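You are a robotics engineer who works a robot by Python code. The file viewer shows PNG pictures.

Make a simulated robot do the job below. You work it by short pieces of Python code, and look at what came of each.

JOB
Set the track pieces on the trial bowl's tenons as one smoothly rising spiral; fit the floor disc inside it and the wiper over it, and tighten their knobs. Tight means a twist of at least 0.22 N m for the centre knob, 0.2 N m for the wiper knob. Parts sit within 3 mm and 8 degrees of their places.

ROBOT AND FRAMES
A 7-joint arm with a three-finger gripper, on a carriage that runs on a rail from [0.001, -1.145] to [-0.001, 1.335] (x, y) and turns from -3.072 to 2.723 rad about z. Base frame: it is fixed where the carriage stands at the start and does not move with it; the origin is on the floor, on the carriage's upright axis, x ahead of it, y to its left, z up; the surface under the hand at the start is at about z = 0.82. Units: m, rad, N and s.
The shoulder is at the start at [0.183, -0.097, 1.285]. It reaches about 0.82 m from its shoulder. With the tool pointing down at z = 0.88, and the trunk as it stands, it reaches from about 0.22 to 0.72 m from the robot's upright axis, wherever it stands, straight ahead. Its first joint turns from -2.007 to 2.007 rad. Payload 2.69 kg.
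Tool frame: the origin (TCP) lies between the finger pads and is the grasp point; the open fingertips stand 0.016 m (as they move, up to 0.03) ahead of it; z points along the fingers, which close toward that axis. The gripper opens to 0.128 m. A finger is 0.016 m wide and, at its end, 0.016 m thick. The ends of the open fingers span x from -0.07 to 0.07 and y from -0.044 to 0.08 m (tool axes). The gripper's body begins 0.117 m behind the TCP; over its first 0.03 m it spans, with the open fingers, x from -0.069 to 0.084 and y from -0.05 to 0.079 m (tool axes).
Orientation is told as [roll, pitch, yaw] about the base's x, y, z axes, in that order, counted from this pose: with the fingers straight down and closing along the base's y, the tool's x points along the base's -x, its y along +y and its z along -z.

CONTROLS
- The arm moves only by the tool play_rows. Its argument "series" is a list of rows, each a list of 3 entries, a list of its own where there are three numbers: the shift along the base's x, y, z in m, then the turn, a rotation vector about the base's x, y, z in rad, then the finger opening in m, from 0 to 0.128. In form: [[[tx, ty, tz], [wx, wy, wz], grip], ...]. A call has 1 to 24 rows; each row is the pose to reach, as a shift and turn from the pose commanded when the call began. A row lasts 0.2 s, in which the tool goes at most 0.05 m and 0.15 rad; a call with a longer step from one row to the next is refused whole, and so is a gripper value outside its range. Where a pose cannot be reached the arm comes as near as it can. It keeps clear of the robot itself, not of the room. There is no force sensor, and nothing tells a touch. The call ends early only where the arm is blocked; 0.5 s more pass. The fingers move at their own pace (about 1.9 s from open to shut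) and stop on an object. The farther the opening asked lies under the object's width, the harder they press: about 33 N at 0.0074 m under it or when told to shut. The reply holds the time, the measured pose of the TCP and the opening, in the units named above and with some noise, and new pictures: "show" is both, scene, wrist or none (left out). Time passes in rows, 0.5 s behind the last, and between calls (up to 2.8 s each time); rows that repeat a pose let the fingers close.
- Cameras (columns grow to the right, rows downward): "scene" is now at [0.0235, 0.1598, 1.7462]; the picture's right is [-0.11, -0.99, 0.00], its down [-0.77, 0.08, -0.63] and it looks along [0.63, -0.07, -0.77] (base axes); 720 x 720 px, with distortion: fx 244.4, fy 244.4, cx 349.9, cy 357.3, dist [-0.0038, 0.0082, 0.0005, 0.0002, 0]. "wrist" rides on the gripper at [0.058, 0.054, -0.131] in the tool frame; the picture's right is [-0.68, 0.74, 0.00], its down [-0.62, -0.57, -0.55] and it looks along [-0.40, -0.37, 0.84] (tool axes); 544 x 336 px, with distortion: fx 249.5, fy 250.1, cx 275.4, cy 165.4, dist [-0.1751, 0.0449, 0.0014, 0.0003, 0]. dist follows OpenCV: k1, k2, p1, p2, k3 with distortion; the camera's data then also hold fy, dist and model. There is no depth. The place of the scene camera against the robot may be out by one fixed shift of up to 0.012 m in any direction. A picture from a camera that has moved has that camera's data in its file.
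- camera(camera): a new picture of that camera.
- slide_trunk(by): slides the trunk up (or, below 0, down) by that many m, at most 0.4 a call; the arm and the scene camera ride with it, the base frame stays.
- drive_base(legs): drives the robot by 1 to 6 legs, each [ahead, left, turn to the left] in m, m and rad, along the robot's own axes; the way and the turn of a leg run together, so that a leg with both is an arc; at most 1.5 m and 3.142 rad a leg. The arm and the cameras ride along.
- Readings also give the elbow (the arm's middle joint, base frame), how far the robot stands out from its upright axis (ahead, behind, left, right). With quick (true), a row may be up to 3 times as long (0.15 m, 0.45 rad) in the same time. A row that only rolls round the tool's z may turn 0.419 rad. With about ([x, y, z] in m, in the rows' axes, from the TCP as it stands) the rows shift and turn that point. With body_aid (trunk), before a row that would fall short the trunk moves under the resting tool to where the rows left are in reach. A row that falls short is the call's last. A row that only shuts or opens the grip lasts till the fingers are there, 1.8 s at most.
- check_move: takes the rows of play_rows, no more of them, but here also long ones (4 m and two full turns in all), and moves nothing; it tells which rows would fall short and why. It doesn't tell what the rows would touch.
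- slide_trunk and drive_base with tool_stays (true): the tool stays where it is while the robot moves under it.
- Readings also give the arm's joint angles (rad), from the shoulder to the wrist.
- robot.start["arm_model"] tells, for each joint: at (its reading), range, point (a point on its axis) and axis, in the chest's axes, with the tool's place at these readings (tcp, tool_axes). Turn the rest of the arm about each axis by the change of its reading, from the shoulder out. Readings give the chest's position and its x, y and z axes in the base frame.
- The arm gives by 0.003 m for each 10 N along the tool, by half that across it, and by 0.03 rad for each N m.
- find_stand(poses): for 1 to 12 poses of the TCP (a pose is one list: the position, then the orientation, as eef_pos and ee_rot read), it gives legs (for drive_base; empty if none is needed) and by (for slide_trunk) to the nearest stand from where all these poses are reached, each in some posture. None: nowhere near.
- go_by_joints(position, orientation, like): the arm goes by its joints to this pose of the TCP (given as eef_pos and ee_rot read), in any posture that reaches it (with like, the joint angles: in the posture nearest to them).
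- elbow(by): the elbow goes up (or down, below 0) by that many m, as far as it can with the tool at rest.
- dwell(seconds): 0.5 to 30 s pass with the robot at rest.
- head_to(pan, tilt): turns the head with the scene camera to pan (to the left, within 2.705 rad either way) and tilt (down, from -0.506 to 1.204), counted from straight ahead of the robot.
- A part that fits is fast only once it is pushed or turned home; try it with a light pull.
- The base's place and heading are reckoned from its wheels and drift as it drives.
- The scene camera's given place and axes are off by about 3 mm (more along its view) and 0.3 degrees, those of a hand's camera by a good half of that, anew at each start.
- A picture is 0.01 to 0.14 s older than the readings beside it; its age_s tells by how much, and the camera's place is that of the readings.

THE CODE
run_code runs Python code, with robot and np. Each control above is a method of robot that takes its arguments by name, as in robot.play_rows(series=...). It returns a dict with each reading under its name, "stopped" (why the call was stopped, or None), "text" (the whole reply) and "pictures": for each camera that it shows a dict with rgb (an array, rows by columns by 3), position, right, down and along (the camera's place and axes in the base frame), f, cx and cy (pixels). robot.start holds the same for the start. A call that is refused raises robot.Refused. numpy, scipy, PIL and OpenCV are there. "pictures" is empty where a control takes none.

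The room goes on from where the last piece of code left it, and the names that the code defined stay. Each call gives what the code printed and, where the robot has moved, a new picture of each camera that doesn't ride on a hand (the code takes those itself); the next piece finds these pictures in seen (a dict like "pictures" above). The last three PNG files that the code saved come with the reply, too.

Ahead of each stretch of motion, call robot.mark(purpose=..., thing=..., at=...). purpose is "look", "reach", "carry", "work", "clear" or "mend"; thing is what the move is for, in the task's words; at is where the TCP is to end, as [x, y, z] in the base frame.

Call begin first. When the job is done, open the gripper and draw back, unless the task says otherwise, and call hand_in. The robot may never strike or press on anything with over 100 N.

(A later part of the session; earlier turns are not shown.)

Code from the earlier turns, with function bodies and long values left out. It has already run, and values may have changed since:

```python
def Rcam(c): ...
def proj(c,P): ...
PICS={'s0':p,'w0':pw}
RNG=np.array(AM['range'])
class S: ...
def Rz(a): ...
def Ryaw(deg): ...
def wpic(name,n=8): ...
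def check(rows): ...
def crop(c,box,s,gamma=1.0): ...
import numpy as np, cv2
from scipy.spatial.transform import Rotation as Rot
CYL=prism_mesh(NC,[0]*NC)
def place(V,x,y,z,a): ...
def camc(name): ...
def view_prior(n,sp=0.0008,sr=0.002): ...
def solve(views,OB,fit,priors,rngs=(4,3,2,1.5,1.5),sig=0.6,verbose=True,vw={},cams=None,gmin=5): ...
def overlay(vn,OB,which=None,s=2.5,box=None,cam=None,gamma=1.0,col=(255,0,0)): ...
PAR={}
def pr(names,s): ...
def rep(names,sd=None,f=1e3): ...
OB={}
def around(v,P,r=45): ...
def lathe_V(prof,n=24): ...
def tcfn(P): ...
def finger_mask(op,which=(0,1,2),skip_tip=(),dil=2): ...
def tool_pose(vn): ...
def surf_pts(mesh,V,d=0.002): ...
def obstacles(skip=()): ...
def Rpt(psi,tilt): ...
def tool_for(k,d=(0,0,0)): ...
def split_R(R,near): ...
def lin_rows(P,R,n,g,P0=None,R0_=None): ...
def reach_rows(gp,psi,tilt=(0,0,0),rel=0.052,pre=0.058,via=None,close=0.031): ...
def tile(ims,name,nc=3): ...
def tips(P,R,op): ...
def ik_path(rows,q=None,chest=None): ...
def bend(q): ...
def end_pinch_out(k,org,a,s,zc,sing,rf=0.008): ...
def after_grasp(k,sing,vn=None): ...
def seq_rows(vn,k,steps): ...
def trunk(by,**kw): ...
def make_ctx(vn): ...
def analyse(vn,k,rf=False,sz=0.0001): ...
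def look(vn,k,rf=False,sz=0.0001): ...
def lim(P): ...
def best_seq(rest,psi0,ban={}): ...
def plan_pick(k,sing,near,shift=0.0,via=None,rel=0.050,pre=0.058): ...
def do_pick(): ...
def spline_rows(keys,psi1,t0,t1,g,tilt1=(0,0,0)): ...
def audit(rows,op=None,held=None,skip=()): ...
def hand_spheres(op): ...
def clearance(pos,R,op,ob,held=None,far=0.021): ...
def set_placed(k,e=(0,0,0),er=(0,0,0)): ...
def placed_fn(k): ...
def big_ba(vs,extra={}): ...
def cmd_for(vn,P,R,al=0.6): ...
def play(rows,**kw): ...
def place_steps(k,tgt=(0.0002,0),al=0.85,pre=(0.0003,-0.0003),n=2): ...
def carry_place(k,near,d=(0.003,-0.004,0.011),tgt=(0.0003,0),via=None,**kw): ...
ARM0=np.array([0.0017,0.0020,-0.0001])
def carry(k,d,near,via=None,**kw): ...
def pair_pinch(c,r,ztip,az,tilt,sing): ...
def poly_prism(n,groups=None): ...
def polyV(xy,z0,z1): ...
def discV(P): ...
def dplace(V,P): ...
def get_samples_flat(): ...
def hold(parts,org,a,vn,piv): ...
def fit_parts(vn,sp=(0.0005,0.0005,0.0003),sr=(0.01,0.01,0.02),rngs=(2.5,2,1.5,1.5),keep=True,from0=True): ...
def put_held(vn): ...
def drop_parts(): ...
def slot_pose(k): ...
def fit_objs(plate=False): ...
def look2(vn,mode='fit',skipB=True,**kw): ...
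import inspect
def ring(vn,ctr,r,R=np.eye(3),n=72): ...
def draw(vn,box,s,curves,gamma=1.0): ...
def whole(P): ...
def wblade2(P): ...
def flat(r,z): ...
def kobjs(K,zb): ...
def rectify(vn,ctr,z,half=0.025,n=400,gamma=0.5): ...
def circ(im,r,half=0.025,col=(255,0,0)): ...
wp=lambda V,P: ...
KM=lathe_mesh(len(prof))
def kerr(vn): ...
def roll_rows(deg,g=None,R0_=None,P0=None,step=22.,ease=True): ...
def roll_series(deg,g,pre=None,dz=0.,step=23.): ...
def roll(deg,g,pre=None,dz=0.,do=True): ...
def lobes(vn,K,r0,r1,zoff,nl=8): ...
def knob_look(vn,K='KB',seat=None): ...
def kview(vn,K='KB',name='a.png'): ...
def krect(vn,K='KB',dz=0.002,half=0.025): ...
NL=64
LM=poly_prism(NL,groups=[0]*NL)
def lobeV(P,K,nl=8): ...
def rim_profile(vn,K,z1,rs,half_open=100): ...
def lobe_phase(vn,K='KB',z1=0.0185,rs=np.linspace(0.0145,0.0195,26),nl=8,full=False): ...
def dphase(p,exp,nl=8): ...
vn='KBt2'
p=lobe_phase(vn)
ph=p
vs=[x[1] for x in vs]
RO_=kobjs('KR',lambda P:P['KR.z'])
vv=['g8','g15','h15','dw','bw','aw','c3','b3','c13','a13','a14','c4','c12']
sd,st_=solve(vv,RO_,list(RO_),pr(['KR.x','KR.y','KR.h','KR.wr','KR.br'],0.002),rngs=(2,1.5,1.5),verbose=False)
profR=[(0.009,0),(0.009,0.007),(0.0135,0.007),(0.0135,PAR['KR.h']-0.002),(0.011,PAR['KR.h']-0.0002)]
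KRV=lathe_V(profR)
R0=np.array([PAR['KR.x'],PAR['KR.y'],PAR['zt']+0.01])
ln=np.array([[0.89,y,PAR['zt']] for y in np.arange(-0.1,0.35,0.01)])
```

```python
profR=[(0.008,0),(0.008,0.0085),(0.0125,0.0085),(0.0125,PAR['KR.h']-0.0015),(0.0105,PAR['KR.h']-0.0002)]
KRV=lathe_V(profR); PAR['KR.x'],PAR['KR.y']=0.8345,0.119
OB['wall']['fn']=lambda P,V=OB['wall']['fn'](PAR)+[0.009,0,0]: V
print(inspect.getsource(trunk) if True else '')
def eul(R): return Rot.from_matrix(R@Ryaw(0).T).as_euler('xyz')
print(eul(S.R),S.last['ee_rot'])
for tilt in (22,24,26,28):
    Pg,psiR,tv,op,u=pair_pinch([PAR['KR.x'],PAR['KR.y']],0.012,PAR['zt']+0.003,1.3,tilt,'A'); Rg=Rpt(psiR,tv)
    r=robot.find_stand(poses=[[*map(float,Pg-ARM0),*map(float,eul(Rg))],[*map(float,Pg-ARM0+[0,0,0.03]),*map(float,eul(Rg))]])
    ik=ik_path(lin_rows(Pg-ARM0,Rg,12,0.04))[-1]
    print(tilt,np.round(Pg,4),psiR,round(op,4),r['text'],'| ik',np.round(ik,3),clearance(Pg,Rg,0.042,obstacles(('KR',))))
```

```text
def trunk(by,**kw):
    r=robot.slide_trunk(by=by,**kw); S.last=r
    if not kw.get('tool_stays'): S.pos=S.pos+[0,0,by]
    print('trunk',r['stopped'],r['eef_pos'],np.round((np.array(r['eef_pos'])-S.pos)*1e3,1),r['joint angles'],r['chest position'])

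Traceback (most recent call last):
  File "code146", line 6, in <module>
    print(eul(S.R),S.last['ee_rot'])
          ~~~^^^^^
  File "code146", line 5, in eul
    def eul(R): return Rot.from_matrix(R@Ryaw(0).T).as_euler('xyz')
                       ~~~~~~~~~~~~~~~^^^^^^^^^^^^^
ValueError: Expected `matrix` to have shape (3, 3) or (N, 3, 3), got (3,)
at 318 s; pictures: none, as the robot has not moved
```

```python
R0=np.diag([-1.,1,-1])
import types,dis
def gl(code):
    s={i.argval for i in dis.get_instructions(code) if i.opname=='LOAD_GLOBAL'}
    for k in code.co_consts:
        if isinstance(k,types.CodeType): s|=gl(k)
    return s
use={}
for n,f in list(globals().items()):
    if isinstance(f,types.FunctionType) and f.__globals__ is globals():
        for g_ in gl(f.__code__):
            if g_ in globals() and not isinstance(globals()[g_],(types.FunctionType,types.ModuleType,type)): use.setdefault(g_,[]).append(n)
for k,v in use.items(): print(k,type(globals()[k]).__name__,v[:6])
for n,o in OB.items():
    g_={x for x in gl(o['fn'].__code__) if x in globals() and not isinstance(globals()[x],(types.FunctionType,types.ModuleType,type))}
    if g_: print(n,g_)
print(np.round(Ryaw(S.psi)-S.R,3), eul(S.R),S.last['ee_rot'])
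```

```text
PT ndarray ['fk']
AM dict ['fk']
AX ndarray ['fk']
Q0 ndarray ['fk']
R0 ndarray ['rpy2R', 'R2rpy']
robot Robot ['avgpic', 'check', 'play', 'carry', 'trunk', 'do_pick']
PICS dict ['wpic', 'cam_fn', 'camc', 'get_samples', 'solve', 'overlay']
LOG list ['play', 'roll']
CIRC ndarray ['cyl_V', 'finger_parts']
NS int ['mk_piece_mesh', 'piece_V', 'pieceV', 'end_pinch', 'end_pinch_out']
PAR dict ['cam_fn', 'camc', 'solve', 'overlay', 'add_piece', 'pr']
CTX dict ['get_samples', 'make_ctx', 'analyse']
G dict ['Gof']
OB dict ['add_piece', 'obstacles', 'on_table', 'fit_objs', 'set_held', 'put_held']
PM Mesh ['add_piece', 'set_held', 'fit_held', 'set_placed']
ND int ['discV']
TCp ndarray ['tool_cam', 'tcfn']
TC_R ndarray ['tool_cam', 'tcfn']
pos ndarray ['onplane']
ct dict ['onplane']
NC int ['finger_parts']
v2 dict ['finger_mask']
SING dict ['std_grasp', 'end_pinch', 'end_pinch_out', 'pair_pinch']
_cache dict ['obstacles']
_hs dict ['clearance']
C dict ['wpt']
PLACED list ['on_table', 'set_placed', 'placed_report', 'make_ctx', 'analyse', 'big_ba']
ARM0 ndarray ['cmd_for', 'reach_rows', 'carry', 'audit']
MP dict ['global_ba']
RNG ndarray ['ik_path']
CEN ndarray ['big_ba']
CYL Mesh ['kobjs']
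NL int ['lobeV']
plate {'CIRC2'}
KR {'KRV'}
drum {'CIRC2'}
KB {'KV'}
[[-0.001 -0.002 -0.   ]
 [-0.002  0.001  0.   ]
 [ 0.     0.    -0.   ]] [-0.0002 -0.0002 -0.5436] [0.002, 0.001, -0.523]
at 318 s; pictures: none, as the robot has not moved
```

```python
for tilt in (22,24,26,28):
    Pg,psiR,tv,op,u=pair_pinch([PAR['KR.x'],PAR['KR.y']],0.012,PAR['zt']+0.003,1.3,tilt,'A'); Rg=Rpt(psiR,tv)
    r=robot.find_stand(poses=[[*map(float,Pg-ARM0),*map(float,eul(Rg))],[*map(float,Pg-ARM0+[0,0,0.03]),*map(float,eul(Rg))]])
    ik=ik_path(lin_rows(Pg-ARM0,Rg,12,0.04))[-1]
    print(tilt,np.round(Pg,4),psiR,round(op,4),r['text'],'| ik',np.round(ik,3),clearance(Pg,Rg,0.042,obstacles(('KR',))))
    print('    ',check([(S.pos+[0,0,0.1],S.R,0.04),(np.array([0.7,0.15,1.0]),Rpt(psiR,tv*0.7),0.04),(Pg-ARM0+[0,0,0.03],Rg,0.04),(Pg-ARM0,Rg,0.04)])['text'])
print(RNG)
```

```text
22 [0.8381 0.1191 0.856 ] -88.69999999999999 0.0302 legs: None
by: None | ik [ 0.206 -0.29   1.382  0.531 -0.293  0.986  1.385  0.   ] (0.01614842545522599, 'hand-wall')
     every row is in reach
24 [0.8373 0.1191 0.856 ] -88.69999999999999 0.0302 legs: [[0.0, 0.0, 0.262]]
by: 0.0 | ik [ 0.299 -0.41   1.34   0.642 -0.28   0.864  1.465  0.   ] (0.016550098130901577, 'hand-wall')
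     every row is in reach
26 [0.8365 0.119  0.8561] -88.69999999999999 0.0302 legs: [[0.0, 0.0, 0.262]]
by: 0.0 | ik [ 0.37  -0.503  1.311  0.726 -0.276  0.76   1.536  0.   ] (0.016988538291358404, 'hand-wall')
     every row is in reach
28 [0.8357 0.119  0.8561] -88.69999999999999 0.0302 legs: [[0.0, 0.0, 0.262]]
by: 0.0 | ik [ 0.43  -0.58   1.291  0.794 -0.282  0.667  1.605  0.   ] (0.017491635676373875, 'hand-wall')
     every row is in reach
[[-1.9548  1.9548]
 [-2.3562  2.3562]
 [-0.3142  2.7053]
 [ 0.0349  2.5656]
 [-2.8623  2.8623]
 [-2.8623  2.8623]
 [-3.002   3.002 ]]
at 318 s; pictures: scene
```

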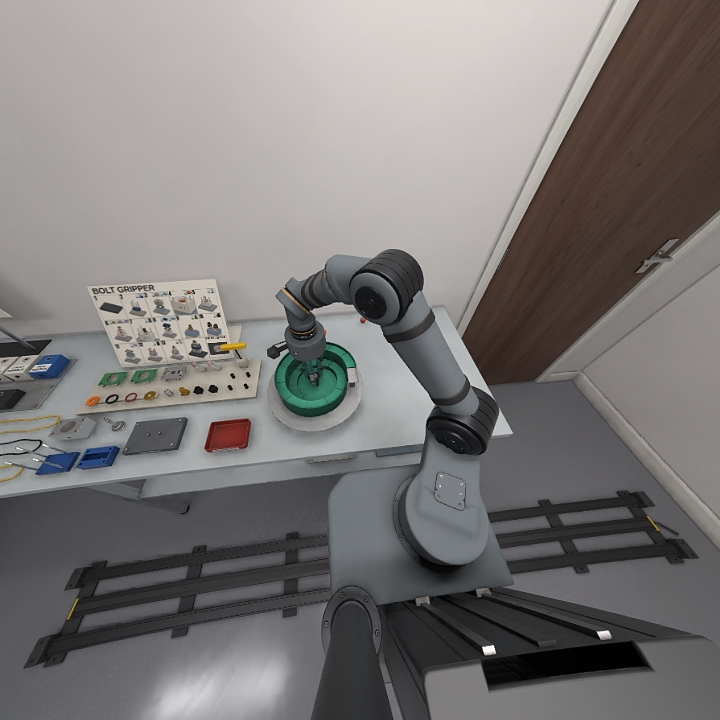

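```python
robot.mark(purpose='clear',thing='centre knob',at=[0.466,0.331,1.04])
play([(S.pos.copy(),S.R.copy(),0.044)])
knob_look('KBend'); p=lobe_phase('KBend'); print('knob turned on release',round(dphase(p,ph),1))
TL=25
Pg,psiR,tv,op,u=pair_pinch([PAR['KR.x'],PAR['KR.y']],0.012,PAR['zt']+0.003,1.3,TL,'A'); Rg=Rpt(psiR,tv)
S.psi=float(split_R(S.R,S.psi)[0])
rows=reach_rows(Pg+[-0.002,0,0.026],psiR,tv,rel=None,pre=0.044,close=None)
print(np.round([r[0] for r in rows],3))
audit(rows); print(np.round(ik_path(rows)[[0,5,10,-1]],2))
kview('KBend')
```

```text
t 318.4 pos [0.4645, 0.3304, 0.9638] err [ 0.5  1.6 -0.7] [0.1 0.1 0. ] open 0.0437 q [ 0.48 -1.33  0.61  1.61 -0.29  1.08  1.09] chest 1.1417
KBend cam n 1702 res 0.16 sd mm [0.14 0.13 0.06] ; KBend true-cmd mm [ 1.97  2.   -1.11] deg [ 0.11  0.1  -0.03]  eef-true [-1.5 -0.4  0.4]
KBend: knob above seat -0.17 +-0.12  tcp-knob [ 0.19 -0.58 32.31] yaw true-cmd -0.03 psi -31.0
   lobes at 12.1 deg (amp 0.73, r 17.1, n 118, res 0.10)
knob turned on release -0.6
plan: rows 16 zc 1.069 t1 1 lead 1 start clr 1.2 hand-KB end clr 13.0 hand-KR
[[0.464 0.329 0.976]
 [0.469 0.326 1.006]
 [0.492 0.313 1.039]
 [0.523 0.295 1.065]
 [0.554 0.277 1.069]
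 [0.586 0.259 1.069]
 [0.617 0.241 1.069]
 [0.649 0.223 1.068]
 [0.68  0.205 1.054]
 [0.711 0.187 1.028]
 [0.743 0.169 0.998]
 [0.774 0.151 0.968]
 [0.806 0.133 0.939]
 [0.828 0.12  0.909]
 [0.833 0.117 0.889]
 [0.833 0.117 0.882]]
4-KB 9-KB 21 21 21 21 21 21 21 21 21 21 21 21 18-wall 14-KR | step 0.047 0.093 | 16 every row is in reach
[[ 0.48 -1.32  0.59  1.6  -0.3   1.12  1.08  0.  ]
 [ 0.43 -1.    0.52  1.31 -0.48  1.4   1.07  0.  ]
 [ 0.47 -0.76  0.86  1.03 -0.4   1.1   1.35  0.  ]
 [ 0.37 -0.5   1.27  0.69 -0.3   0.87  1.49  0.  ]]
at 318 s; pictures: scene, a.png
```

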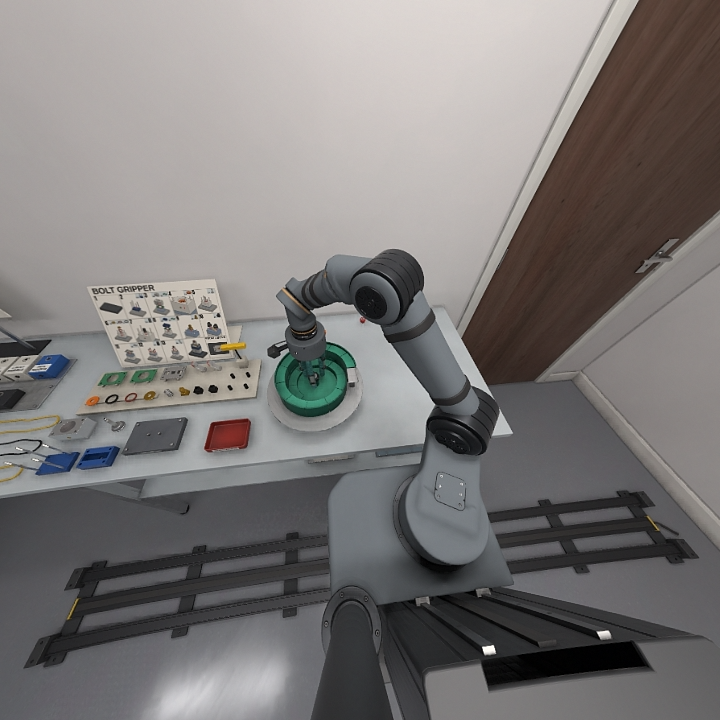

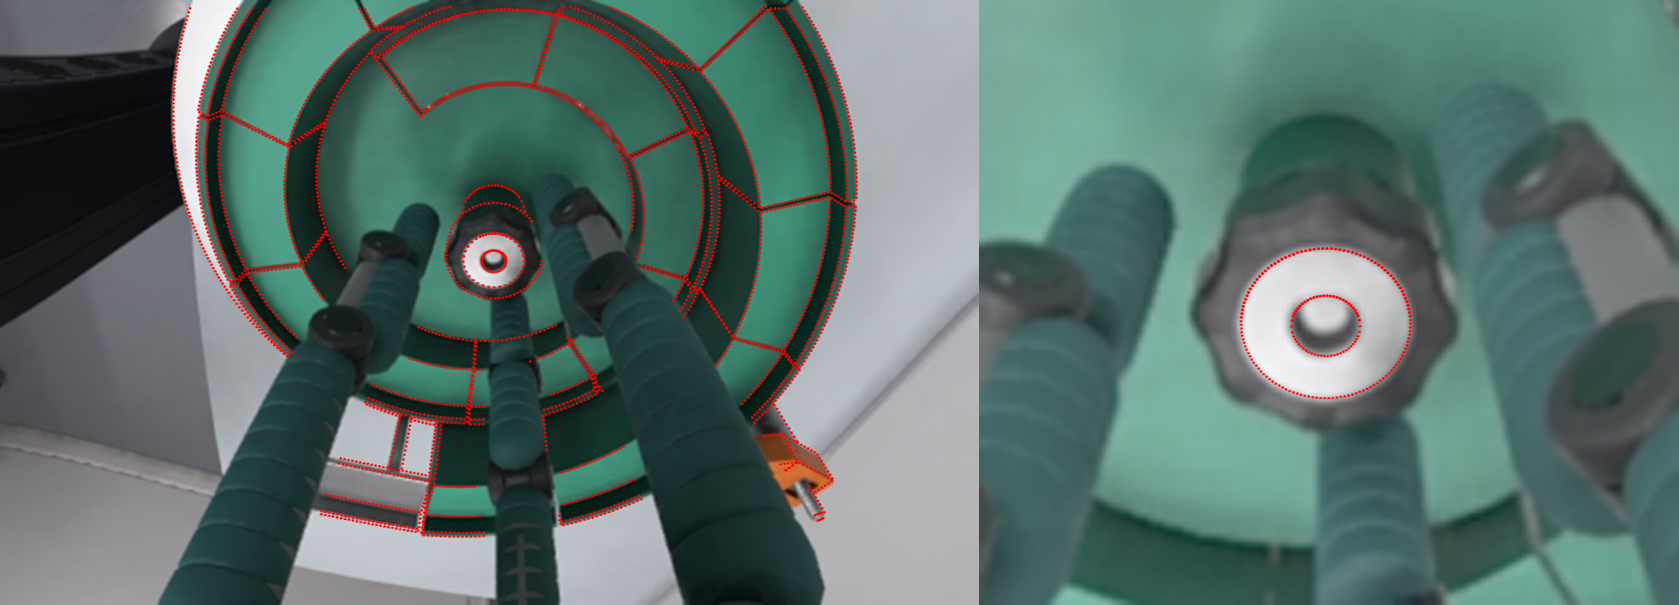

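```python
robot.mark(purpose='reach',thing='wiper knob',at=[round(float(x),4) for x in Pg])
play(rows); S.psi=psiR
c=wpic('KRh',14); c['mask']=finger_mask(c['open'],dil=1)
PAR.update({f'KRh.{i}':0. for i in range(6)})
tile([overlay('KRh',RO_|{'KR':OB['KR']},s=1.8),overlay('KRh',RO_,s=9,box=around('KRh',[PAR['KR.x'],PAR['KR.y'],0.832],34))],'a.png')
```

```text
t 321.9 pos [0.8337, 0.1166, 0.8833] err [ 0.5 -0.5  1.1] [-0.1  0.1  0.3] open 0.0437 q [ 0.38 -0.52  1.29  0.66 -0.3   0.88  1.49] chest 1.1455
at 322 s; pictures: scene, a.png
```

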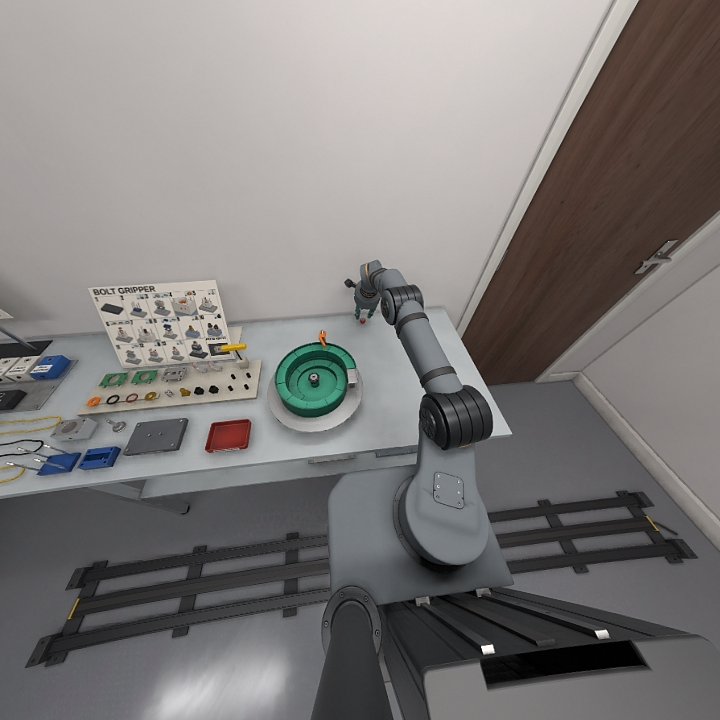

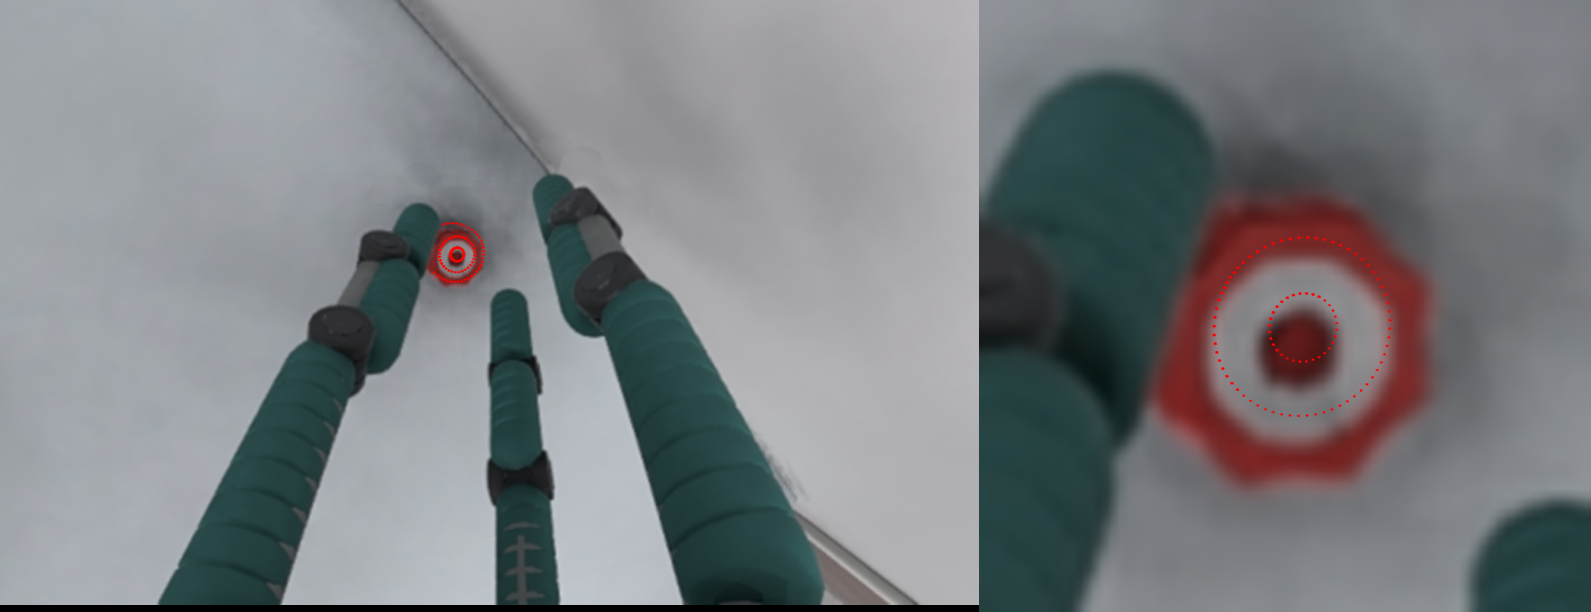

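```python
print(view_prior('KRh'))
def kr_loc(vn,zoff=-0.0007,free=('KR.wr','KR.br')):
    pri=view_prior(vn,0.003,0.0003); pri[f'{vn}.2']=(zoff,0.0001); pri|=pr(list(free),0.001)
    sd,st_=solve([vn],RO_,list(RO_),pri,rngs=(4,3,2,1.5,1.5),verbose=False,gmin=2); rep([f'{vn}.{i}' for i in range(3)]+list(free),sd)
    P,Rt=tool_pose(vn); print('true-cmd',np.round((P-PICS[vn]['cpos'])*1e3,2),np.round(np.degrees(Rot.from_matrix(Rt@PICS[vn]['cR'].T).as_rotvec()),2),'eef-true',np.round((PICS[vn]['eef']-P)*1e3,2))
for v in ['KBend','KBt2','dw','hw','gk']: print(v,np.round([PAR[f'{v}.{i}']*1e3 for i in range(6)],2))
kr_loc('KRh')
lobe_phase('KRh','KR',z1=PAR['KR.h']-0.0015,rs=np.linspace(0.0098,0.0145,26))
tile([overlay('KRh',RO_|{'KR':OB['KR']},s=12,box=around('KRh',[PAR['KR.x'],PAR['KR.y'],0.832],30)),circ(krect('KRh','KR',0.0015,0.02),0.012,0.02,(0,0,255))],'a.png')
```

```text
{'KRh.0': (0.0, 0.0008), 'KRh.1': (0.0, 0.0008), 'KRh.2': (0.0, 0.0008), 'KRh.3': (0.0, 0.002), 'KRh.4': (0.0, 0.002), 'KRh.5': (0.0, 0.002)}
KBend [-0.04  0.43 -0.72 -1.08  0.7   0.74]
KBt2 [-0.23  0.66 -1.09 -0.65 -1.13  2.86]
dw [-0.02  0.43 -0.15 -1.07 -0.08 -0.21]
hw [-1.19  1.26  0.61  0.27  1.   -0.07]
gk [ 0.12  0.83 -0.67  0.44  0.29  0.26]
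KRh.0=1.70±0.10  KRh.1=0.97±0.10  KRh.2=-0.70±0.10  KR.wr=7.98±0.08  KR.br=3.61±0.08
true-cmd [3.82 0.59 0.32] [ 0.07 -0.01  0.31] eef-true [-3.32 -1.04  0.81]
   lobes at 22.6 deg (amp 0.57, r 12.3, n 134, res 0.07)
at 322 s; pictures: a.png
```

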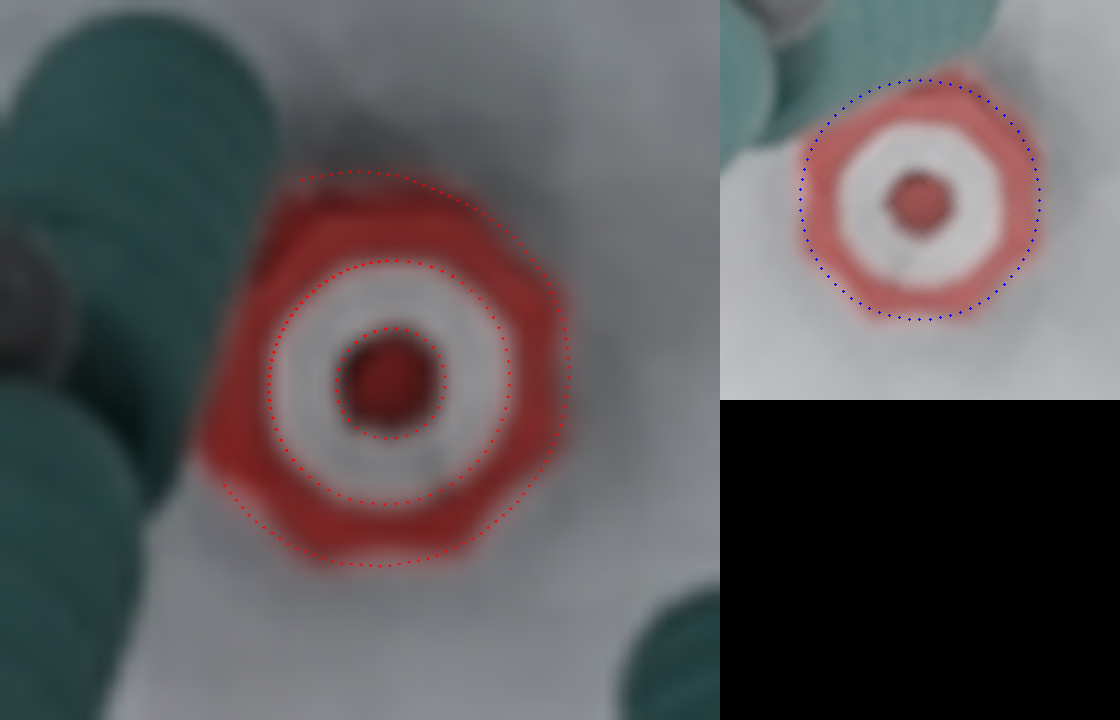

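```python
Pg,psiR,tv,op,u=pair_pinch([PAR['KR.x'],PAR['KR.y']],0.0117,PAR['zt']+0.003,0.5,TL,'A'); Rg=Rpt(psiR,tv)
P,Rt=tool_pose('KRh'); eK=P-S.pos
rows=[(Pg-eK+[-0.0005,0,0.012],Rg,0.040),(Pg-eK+[0,0,0.002],Rg,0.040),(Pg-eK,Rg,0.040)]
print(np.round(tips(Pg,Rg,0.040)[:,2]-PAR['zt'],4),op,check(rows)['text'])
play(rows); S.psi=psiR
c=wpic('KRg0',14); c['mask']=finger_mask(c['open'],dil=1); PAR.update({f'KRg0.{i}':PAR[f'KRh.{i}'] for i in range(6)})
kr_loc('KRg0',free=('KR.wr',))
P,Rt=tool_pose('KRg0'); print('tcp - grasp',np.round((P-Pg)*1e3,2))
tile([overlay('KRg0',RO_|{'KR':OB['KR']},s=1.8),overlay('KRg0',RO_,s=9,box=around('KRg0',[PAR['KR.x'],PAR['KR.y'],0.832],34))],'a.png')
```

```text
[0.0205 0.0027 0.0027] 0.029495201212142517 every row is in reach
t 322.9 pos [0.8314, 0.119, 0.8564] err [-1.5  0.6  0.8] [-0.1 -0.   0. ] open 0.0395 q [ 0.38 -0.53  1.34  0.66 -0.3   0.82  1.55] chest 1.1455
KRg0.0=1.80±0.08  KRg0.1=1.40±0.10  KRg0.2=-0.70±0.10  KR.wr=8.04±0.07
true-cmd [2.54 2.07 1.37] [-0.1  -0.12  0.02] eef-true [-4.08 -1.5  -0.57]
tcp - grasp [-1.29  1.48  1.04]
at 323 s; pictures: scene, a.png
```

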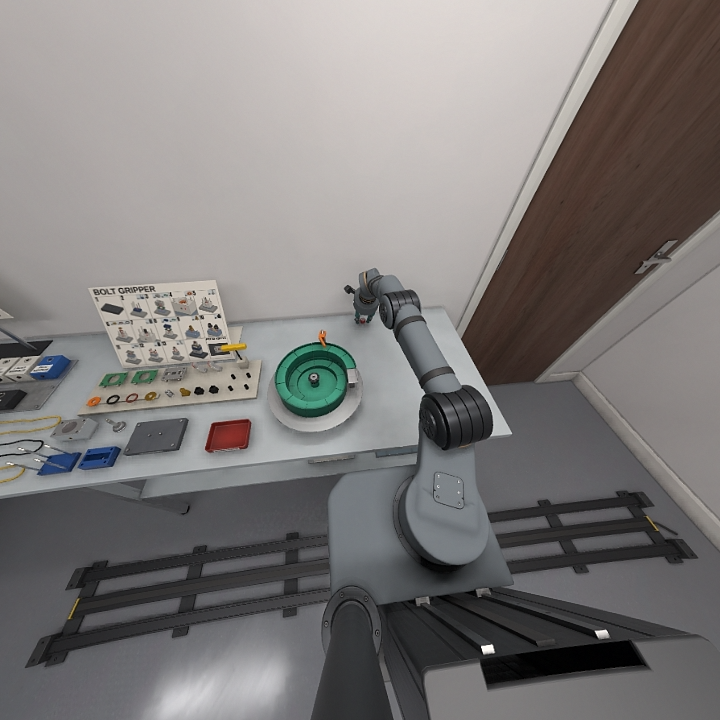

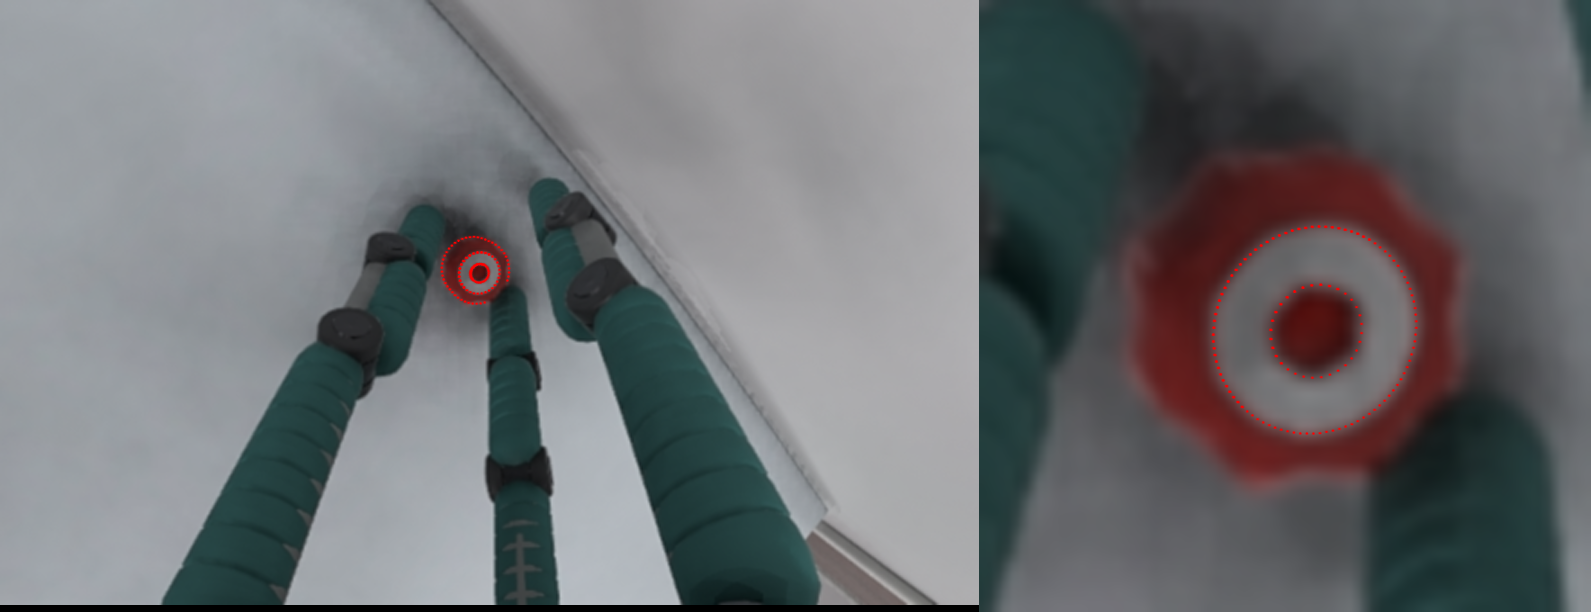

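```python
p1=S.pos+[0.0014,-0.0017,-0.0013]
play([(p1,S.R,0.036),(p1,S.R,0.021)])
c=wpic('KRg',14); c['mask']=finger_mask(c['open'],dil=1,skip_tip=(1,)); PAR.update({f'KRg.{i}':PAR[f'KRg0.{i}'] for i in range(6)})
kr_loc('KRg',free=('KR.wr',))
P,Rt=tool_pose('KRg'); print('tcp - grasp',np.round((P-Pg)*1e3,2))
tile([overlay('KRg',RO_|{'KR':OB['KR']},s=1.8),overlay('KRg',RO_|{'KR':OB['KR']},s=9,box=around('KRg',[PAR['KR.x'],PAR['KR.y'],0.832],34),gamma=0.7)],'a.png')
```

```text
t 328.1 pos [0.8345, 0.1182, 0.854] err [ 0.2  1.5 -0.3] [-0.1 -0.   0. ] open 0.028 q [ 0.37 -0.51  1.35  0.65 -0.3   0.83  1.54] chest 1.1455
KRg.0=1.16±0.14  KRg.1=2.37±0.17  KRg.2=-0.70±0.10  KR.wr=9.57±0.12
true-cmd [ 3.22  3.43 -0.01] [ 0.06 -0.08 -0.04] eef-true [-3.07 -1.97 -0.3 ]
tcp - grasp [ 0.8   1.15 -1.63]
at 329 s; pictures: scene, a.png
```

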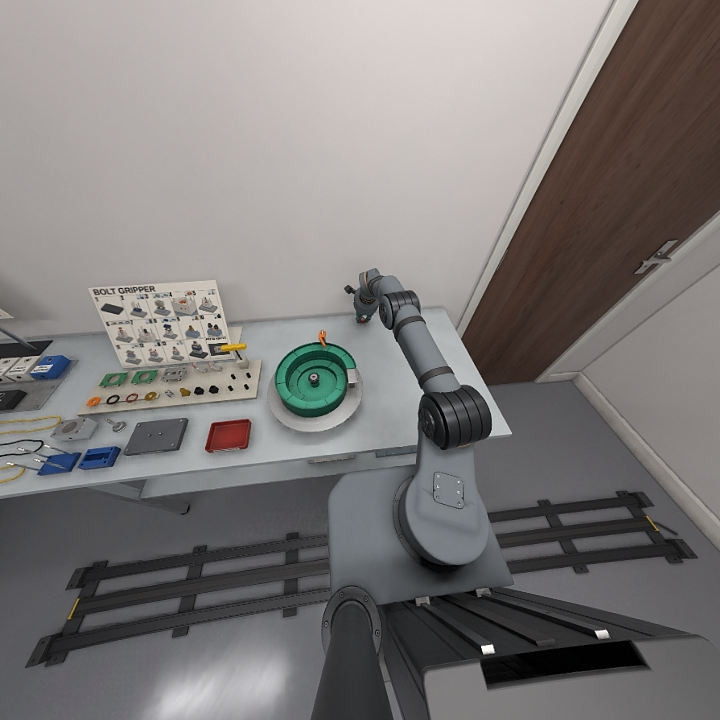

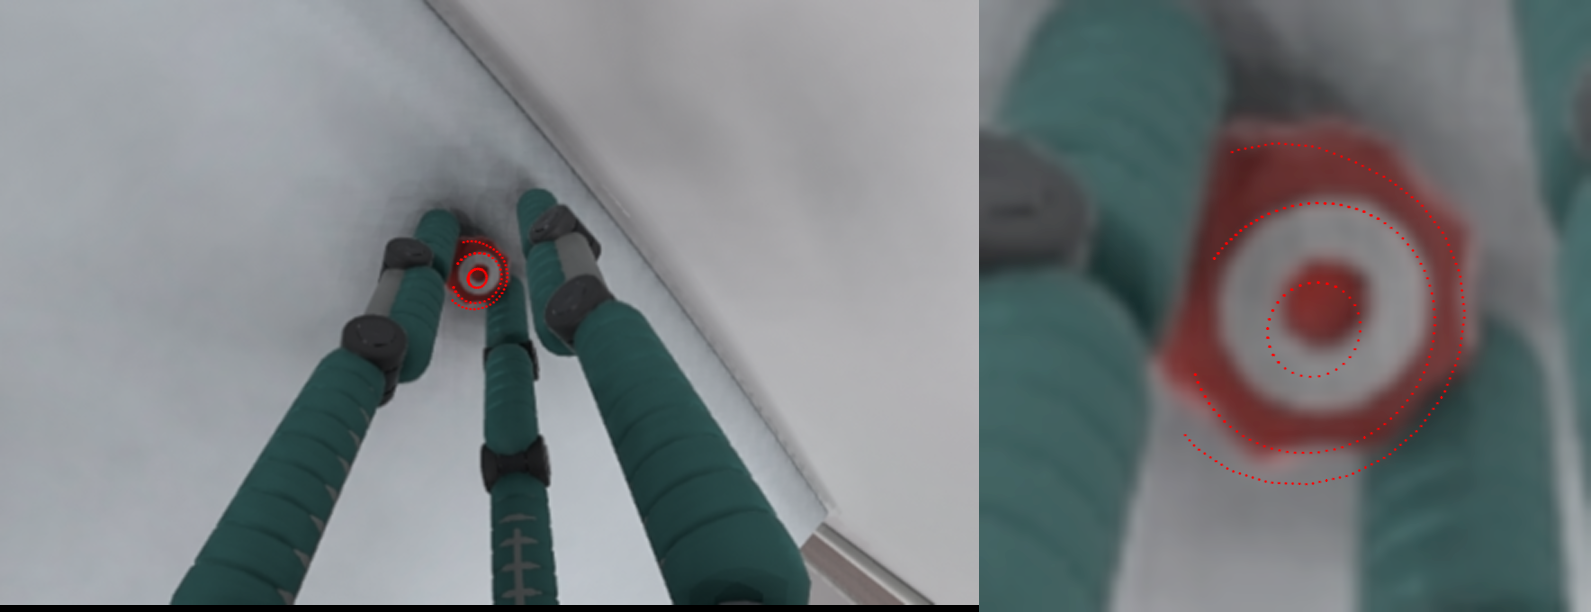

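```python
PAR['KR.wr']=0.00802; PAR.update({'KRg.0':0.0005,'KRg.1':0.0003})
def kr_loc(vn,zoff=-0.0007,free=(),rngs=(2,1.5,1.5,1.2)):
    pri=view_prior(vn,0.003,0.0003); pri[f'{vn}.2']=(zoff,0.0001); pri|=pr(list(free),0.001)
    sd,st_=solve([vn],RO_,list(RO_),pri,rngs=rngs,verbose=False,gmin=2); rep([f'{vn}.{i}' for i in range(3)]+list(free),sd); print(st_)
    P,Rt=tool_pose(vn); print('true-cmd',np.round((P-PICS[vn]['cpos'])*1e3,2),np.round(np.degrees(Rot.from_matrix(Rt@PICS[vn]['cR'].T).as_rotvec()),2),'eef-true',np.round((PICS[vn]['eef']-P)*1e3,2))
kr_loc('KRg')
P,Rt=tool_pose('KRg'); print('tcp - grasp',np.round((P-Pg)*1e3,2))
lobe_phase('KRg','KR',z1=PAR['KR.h']-0.0015,rs=np.linspace(0.0098,0.0145,26))
bx=lambda v: around(v,[PAR['KR.x'],PAR['KR.y'],0.832],30)
tile([overlay(v,RO_|{'KR':OB['KR']},s=12,box=bx(v),gamma=0.7) for v in('KRg0','KRg')]+[crop(PICS[v],bx(v),12,0.7) for v in('KRg0','KRg')],'a.png',2)
```

```text
KRg.0=-0.79±0.09  KRg.1=1.80±0.09  KRg.2=-0.69±0.10
{('KRg', 'KRw'): (47, 0.09557636010280879, 38.594565940122344, 42.5), ('KRg', 'KRb'): (47, 0.1150548148716002, 38.38690904202458, 42.5)}
true-cmd [1.27 2.86 0.  ] [ 0.06 -0.08 -0.04] eef-true [-1.12 -1.39 -0.31]
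tcp - grasp [-1.15  0.57 -1.62]
   lobes at 21.9 deg (amp 0.62, r 11.9, n 129, res 0.13)
at 329 s; pictures: a.png
```

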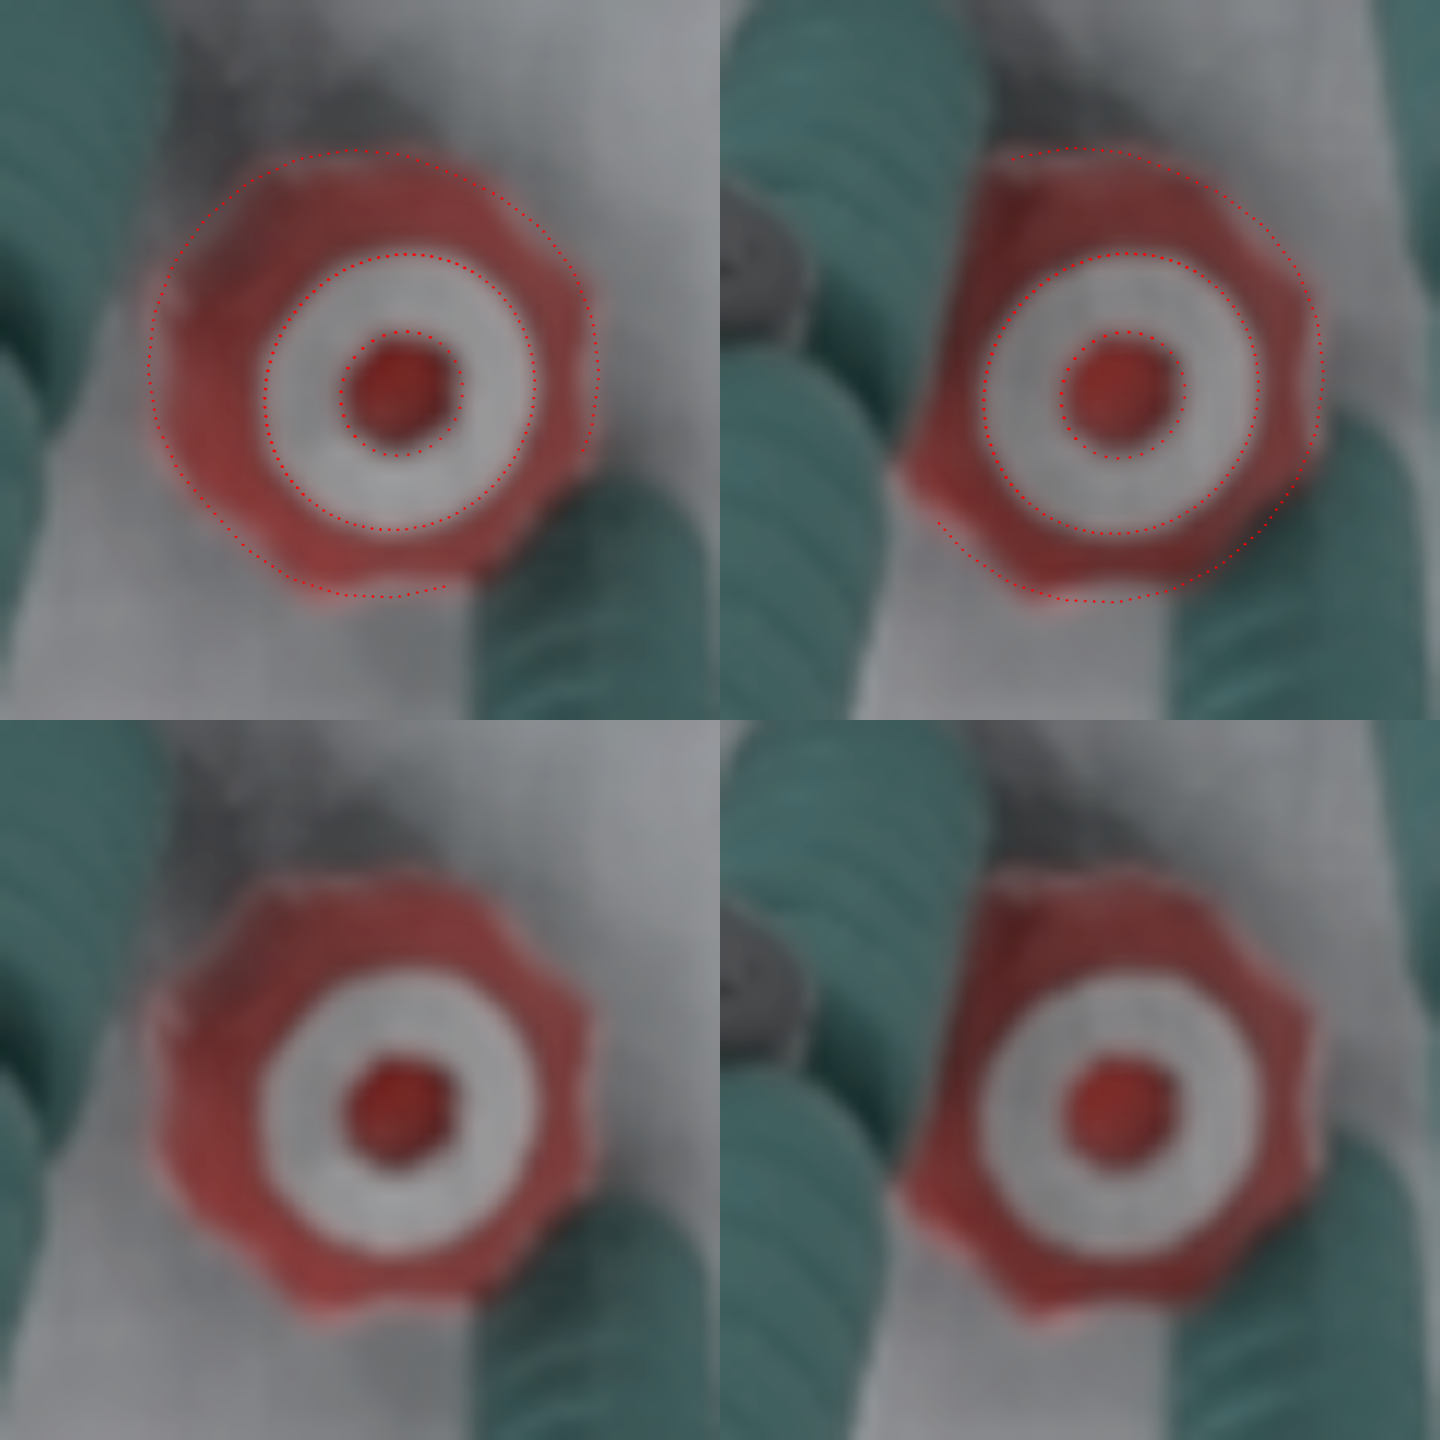

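```python
PAR.update({'KR.r0':0.012,'KR.d':0.0006,'KR.a':np.radians(22.4),'KR.z0':0.0085,'KR.z1':PAR['KR.h']-0.0015})
def lobeL(P,K='KR'):
    t=np.arange(NL)*2*np.pi/NL; r=P[K+'.r0']+P[K+'.d']*np.cos(8*t); t=t+P[K+'.a']
    return polyV(np.c_[r*np.cos(t),r*np.sin(t)],P[K+'.z0'],P[K+'.z1'])
LO={'KRl':dict(mesh=LM,fn=lambda P: place(lobeL(P),P['KR.x'],P['KR.y'],P['KR.z'],0))}
nm=['KR.r0','KR.d','KR.z0','KR.z1']
sd,st_=solve(['KRg0','KRh'],LO,list(LO),pr(nm,0.001)|pr(['KR.a'],0.03),rngs=(1.5,1.2,1.2),verbose=False,gmin=2); rep(nm,sd); print(np.degrees(PAR['KR.a']),st_)
partsR=[('held',CYL,flat(PAR['KR.wr'],PAR['KR.h']),None),('hbore',CYL,flat(PAR['KR.br'],PAR['KR.h']+0.0001),None),('hlobe',LM,lobeL(PAR),None)]
kr_ob=OB.pop('KR')
for v in('KRg0','KRg'):
    hold(partsR,[PAR['KR.x'],PAR['KR.y'],PAR['KR.z']],0.,v,[0,0,PAR['KR.h']]); put_held(v); make_ctx(v)
    fit_parts(v,sp=(0.0005,0.0005,0.0001),sr=(0.06,0.06,0.03),rngs=(1.5,1.2,1.2),keep=False)
put_held('KRg')
tile([overlay('KRg0',LO,s=12,box=bx('KRg0'),gamma=0.7),overlay('KRg',LO,s=12,box=bx('KRg'),gamma=0.7)],'a.png',2)
```

```text
KR.r0=12.22±0.09  KR.d=0.82±0.09  KR.z0=8.89±0.65  KR.z1=17.15±0.38
22.468195476480748 {('KRg0', 'KRl'): (63, 0.2223225695543566, 35.898704059484515, 58.5), ('KRh', 'KRl'): (51, 0.1775973891632452, 36.38717580920149, 45.0)}
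in hand: shift mm [-0.01  0.02  0.  ] turn deg [ 0.88 -0.79  0.16] sd [0.05 0.06 0.1 ] [0.79 0.82 0.73] n 158 res 0.16
in hand: shift mm [-0.03  0.01 -0.01] turn deg [ 2.1   0.19 -0.64] sd [0.05 0.06 0.1 ] [0.79 0.93 0.81] n 140 res 0.17
at 329 s; pictures: a.png
```

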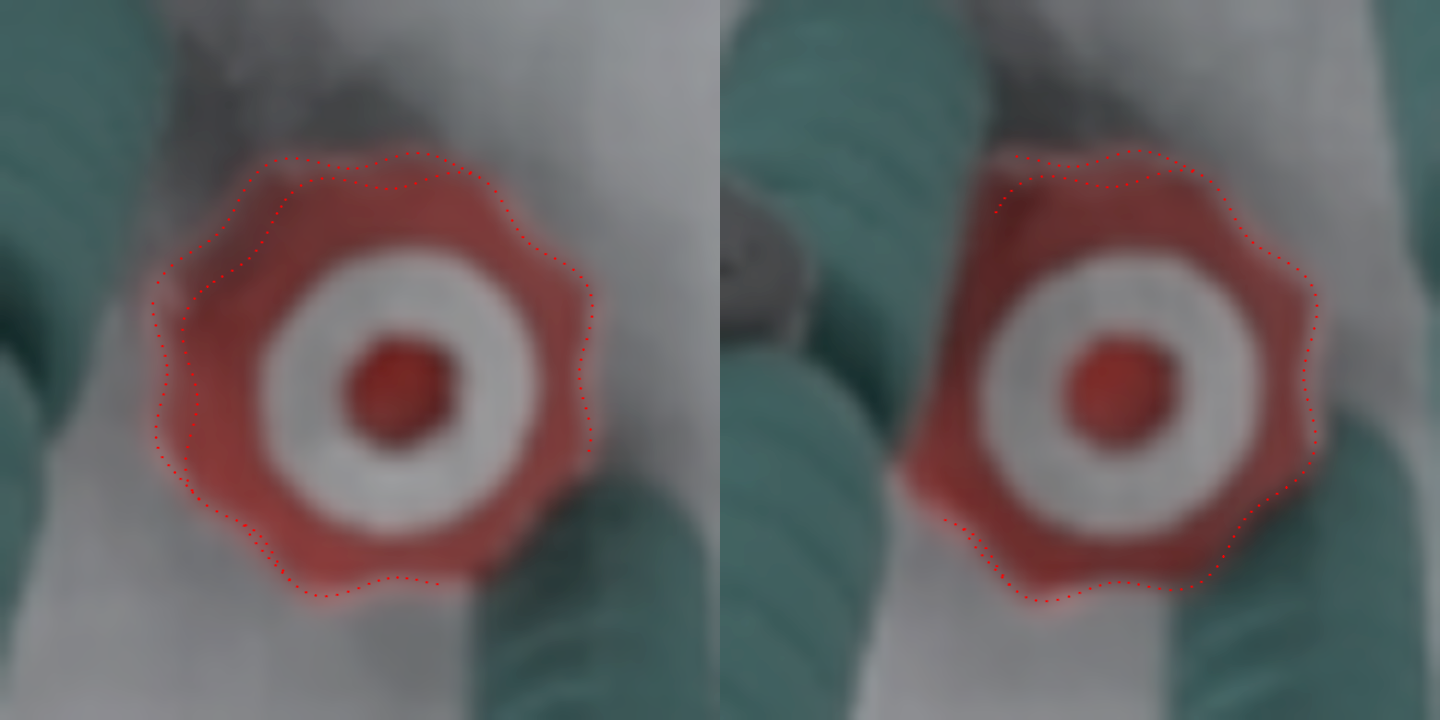

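```python
hold(partsR,[PAR['KR.x'],PAR['KR.y'],PAR['KR.z']],0.,'KRg',[0,0,PAR['KR.h']])
print(np.round(S.Hp*1e3,2), np.round((S.Hp+S.HR@[0,0,0.0115])*1e3,2))
tp,tR=tcfn(PAR); top=S.Hp+S.HR@[0,0,PAR['KR.h']]; los=(top-tp)/np.linalg.norm(top-tp)
off=(S.Hp+S.HR@[0,0,0.0115])[0]-0.0001; sh=-0.7*off/los[0]; print('off',off*1e3,'slide',sh*1e3)
S.Hp=S.Hp+sh*los; S.Hp0=S.Hp.copy(); S.pts=surf_pts(KM,KRV,0.003)
# keep the drawn size of the top the same
sc=1+sh/np.linalg.norm(top-tp)
for k in('KR.wr','KR.br','KR.r0'): PAR[k]*=sc
S.parts=partsR=[('held',CYL,flat(PAR['KR.wr'],PAR['KR.h']),None),('hbore',CYL,flat(PAR['KR.br'],PAR['KR.h']+0.0001),None),('hlobe',LM,lobeL(PAR),None)]
HS=('held','hbore','hlobe')
S.target=(np.array([PAR['P.x'],PAR['P.y'],PAR['B.z']+PAR['P.h1']+PAR['W.h']-0.0003]),Rz(np.radians(20)))
Pt,Rt1=tool_for(0,(0,0,0.0185)); psi1,tilt1=split_R(Rt1,S.psi); print(Pt,psi1,np.degrees(tilt1),S.target[0])
robot.mark(purpose='carry',thing='wiper knob',at=[round(float(x),4) for x in Pt-[0,0,0.014]])
rows=[(S.pos+[-0.001,0,0.007],S.R,S.g),(S.pos+[-0.006,0.002,0.020],S.R,S.g)]
play(rows)
c=wpic('KRl',14); c['mask']=finger_mask(c['open'],dil=1,skip_tip=(1,)); PAR.update({f'KRl.{i}':0. for i in range(6)}); put_held('KRl'); make_ctx('KRl')
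fit_parts('KRl',sp=(0.0005,0.0005,0.0001),sr=(0.06,0.06,0.03),rngs=(1.5,1.2,1.2),keep=False)
b_=(235,120,297,182); tile([crop(PICS[v],b_,12,0.7) for v in('KRg','KRl')],'a.png',2)
```

```text
[ -0.62 -15.8   31.11] [ -0.61 -10.92  20.7 ]
off -0.7102231482357113 slide -1.438680917240092
[0.6083 0.2949 1.0524] -69.54386303811668 [  8.8221 -23.4762  -0.0136] [0.6072 0.2944 1.0004]
t 330.2 pos [0.8289, 0.1176, 0.8729] err [ 0.6 -1.1 -1.4] [-0.1 -0.   0. ] open 0.028 q [ 0.42 -0.57  1.29  0.71 -0.31  0.83  1.56] chest 1.1455
in hand: shift mm [ 0.   -0.01  0.  ] turn deg [-0.   -0.34 -0.61] sd [0.05 0.06 0.1 ] [0.8  0.88 0.72] n 144 res 0.14
at 331 s; pictures: scene, a.png
```

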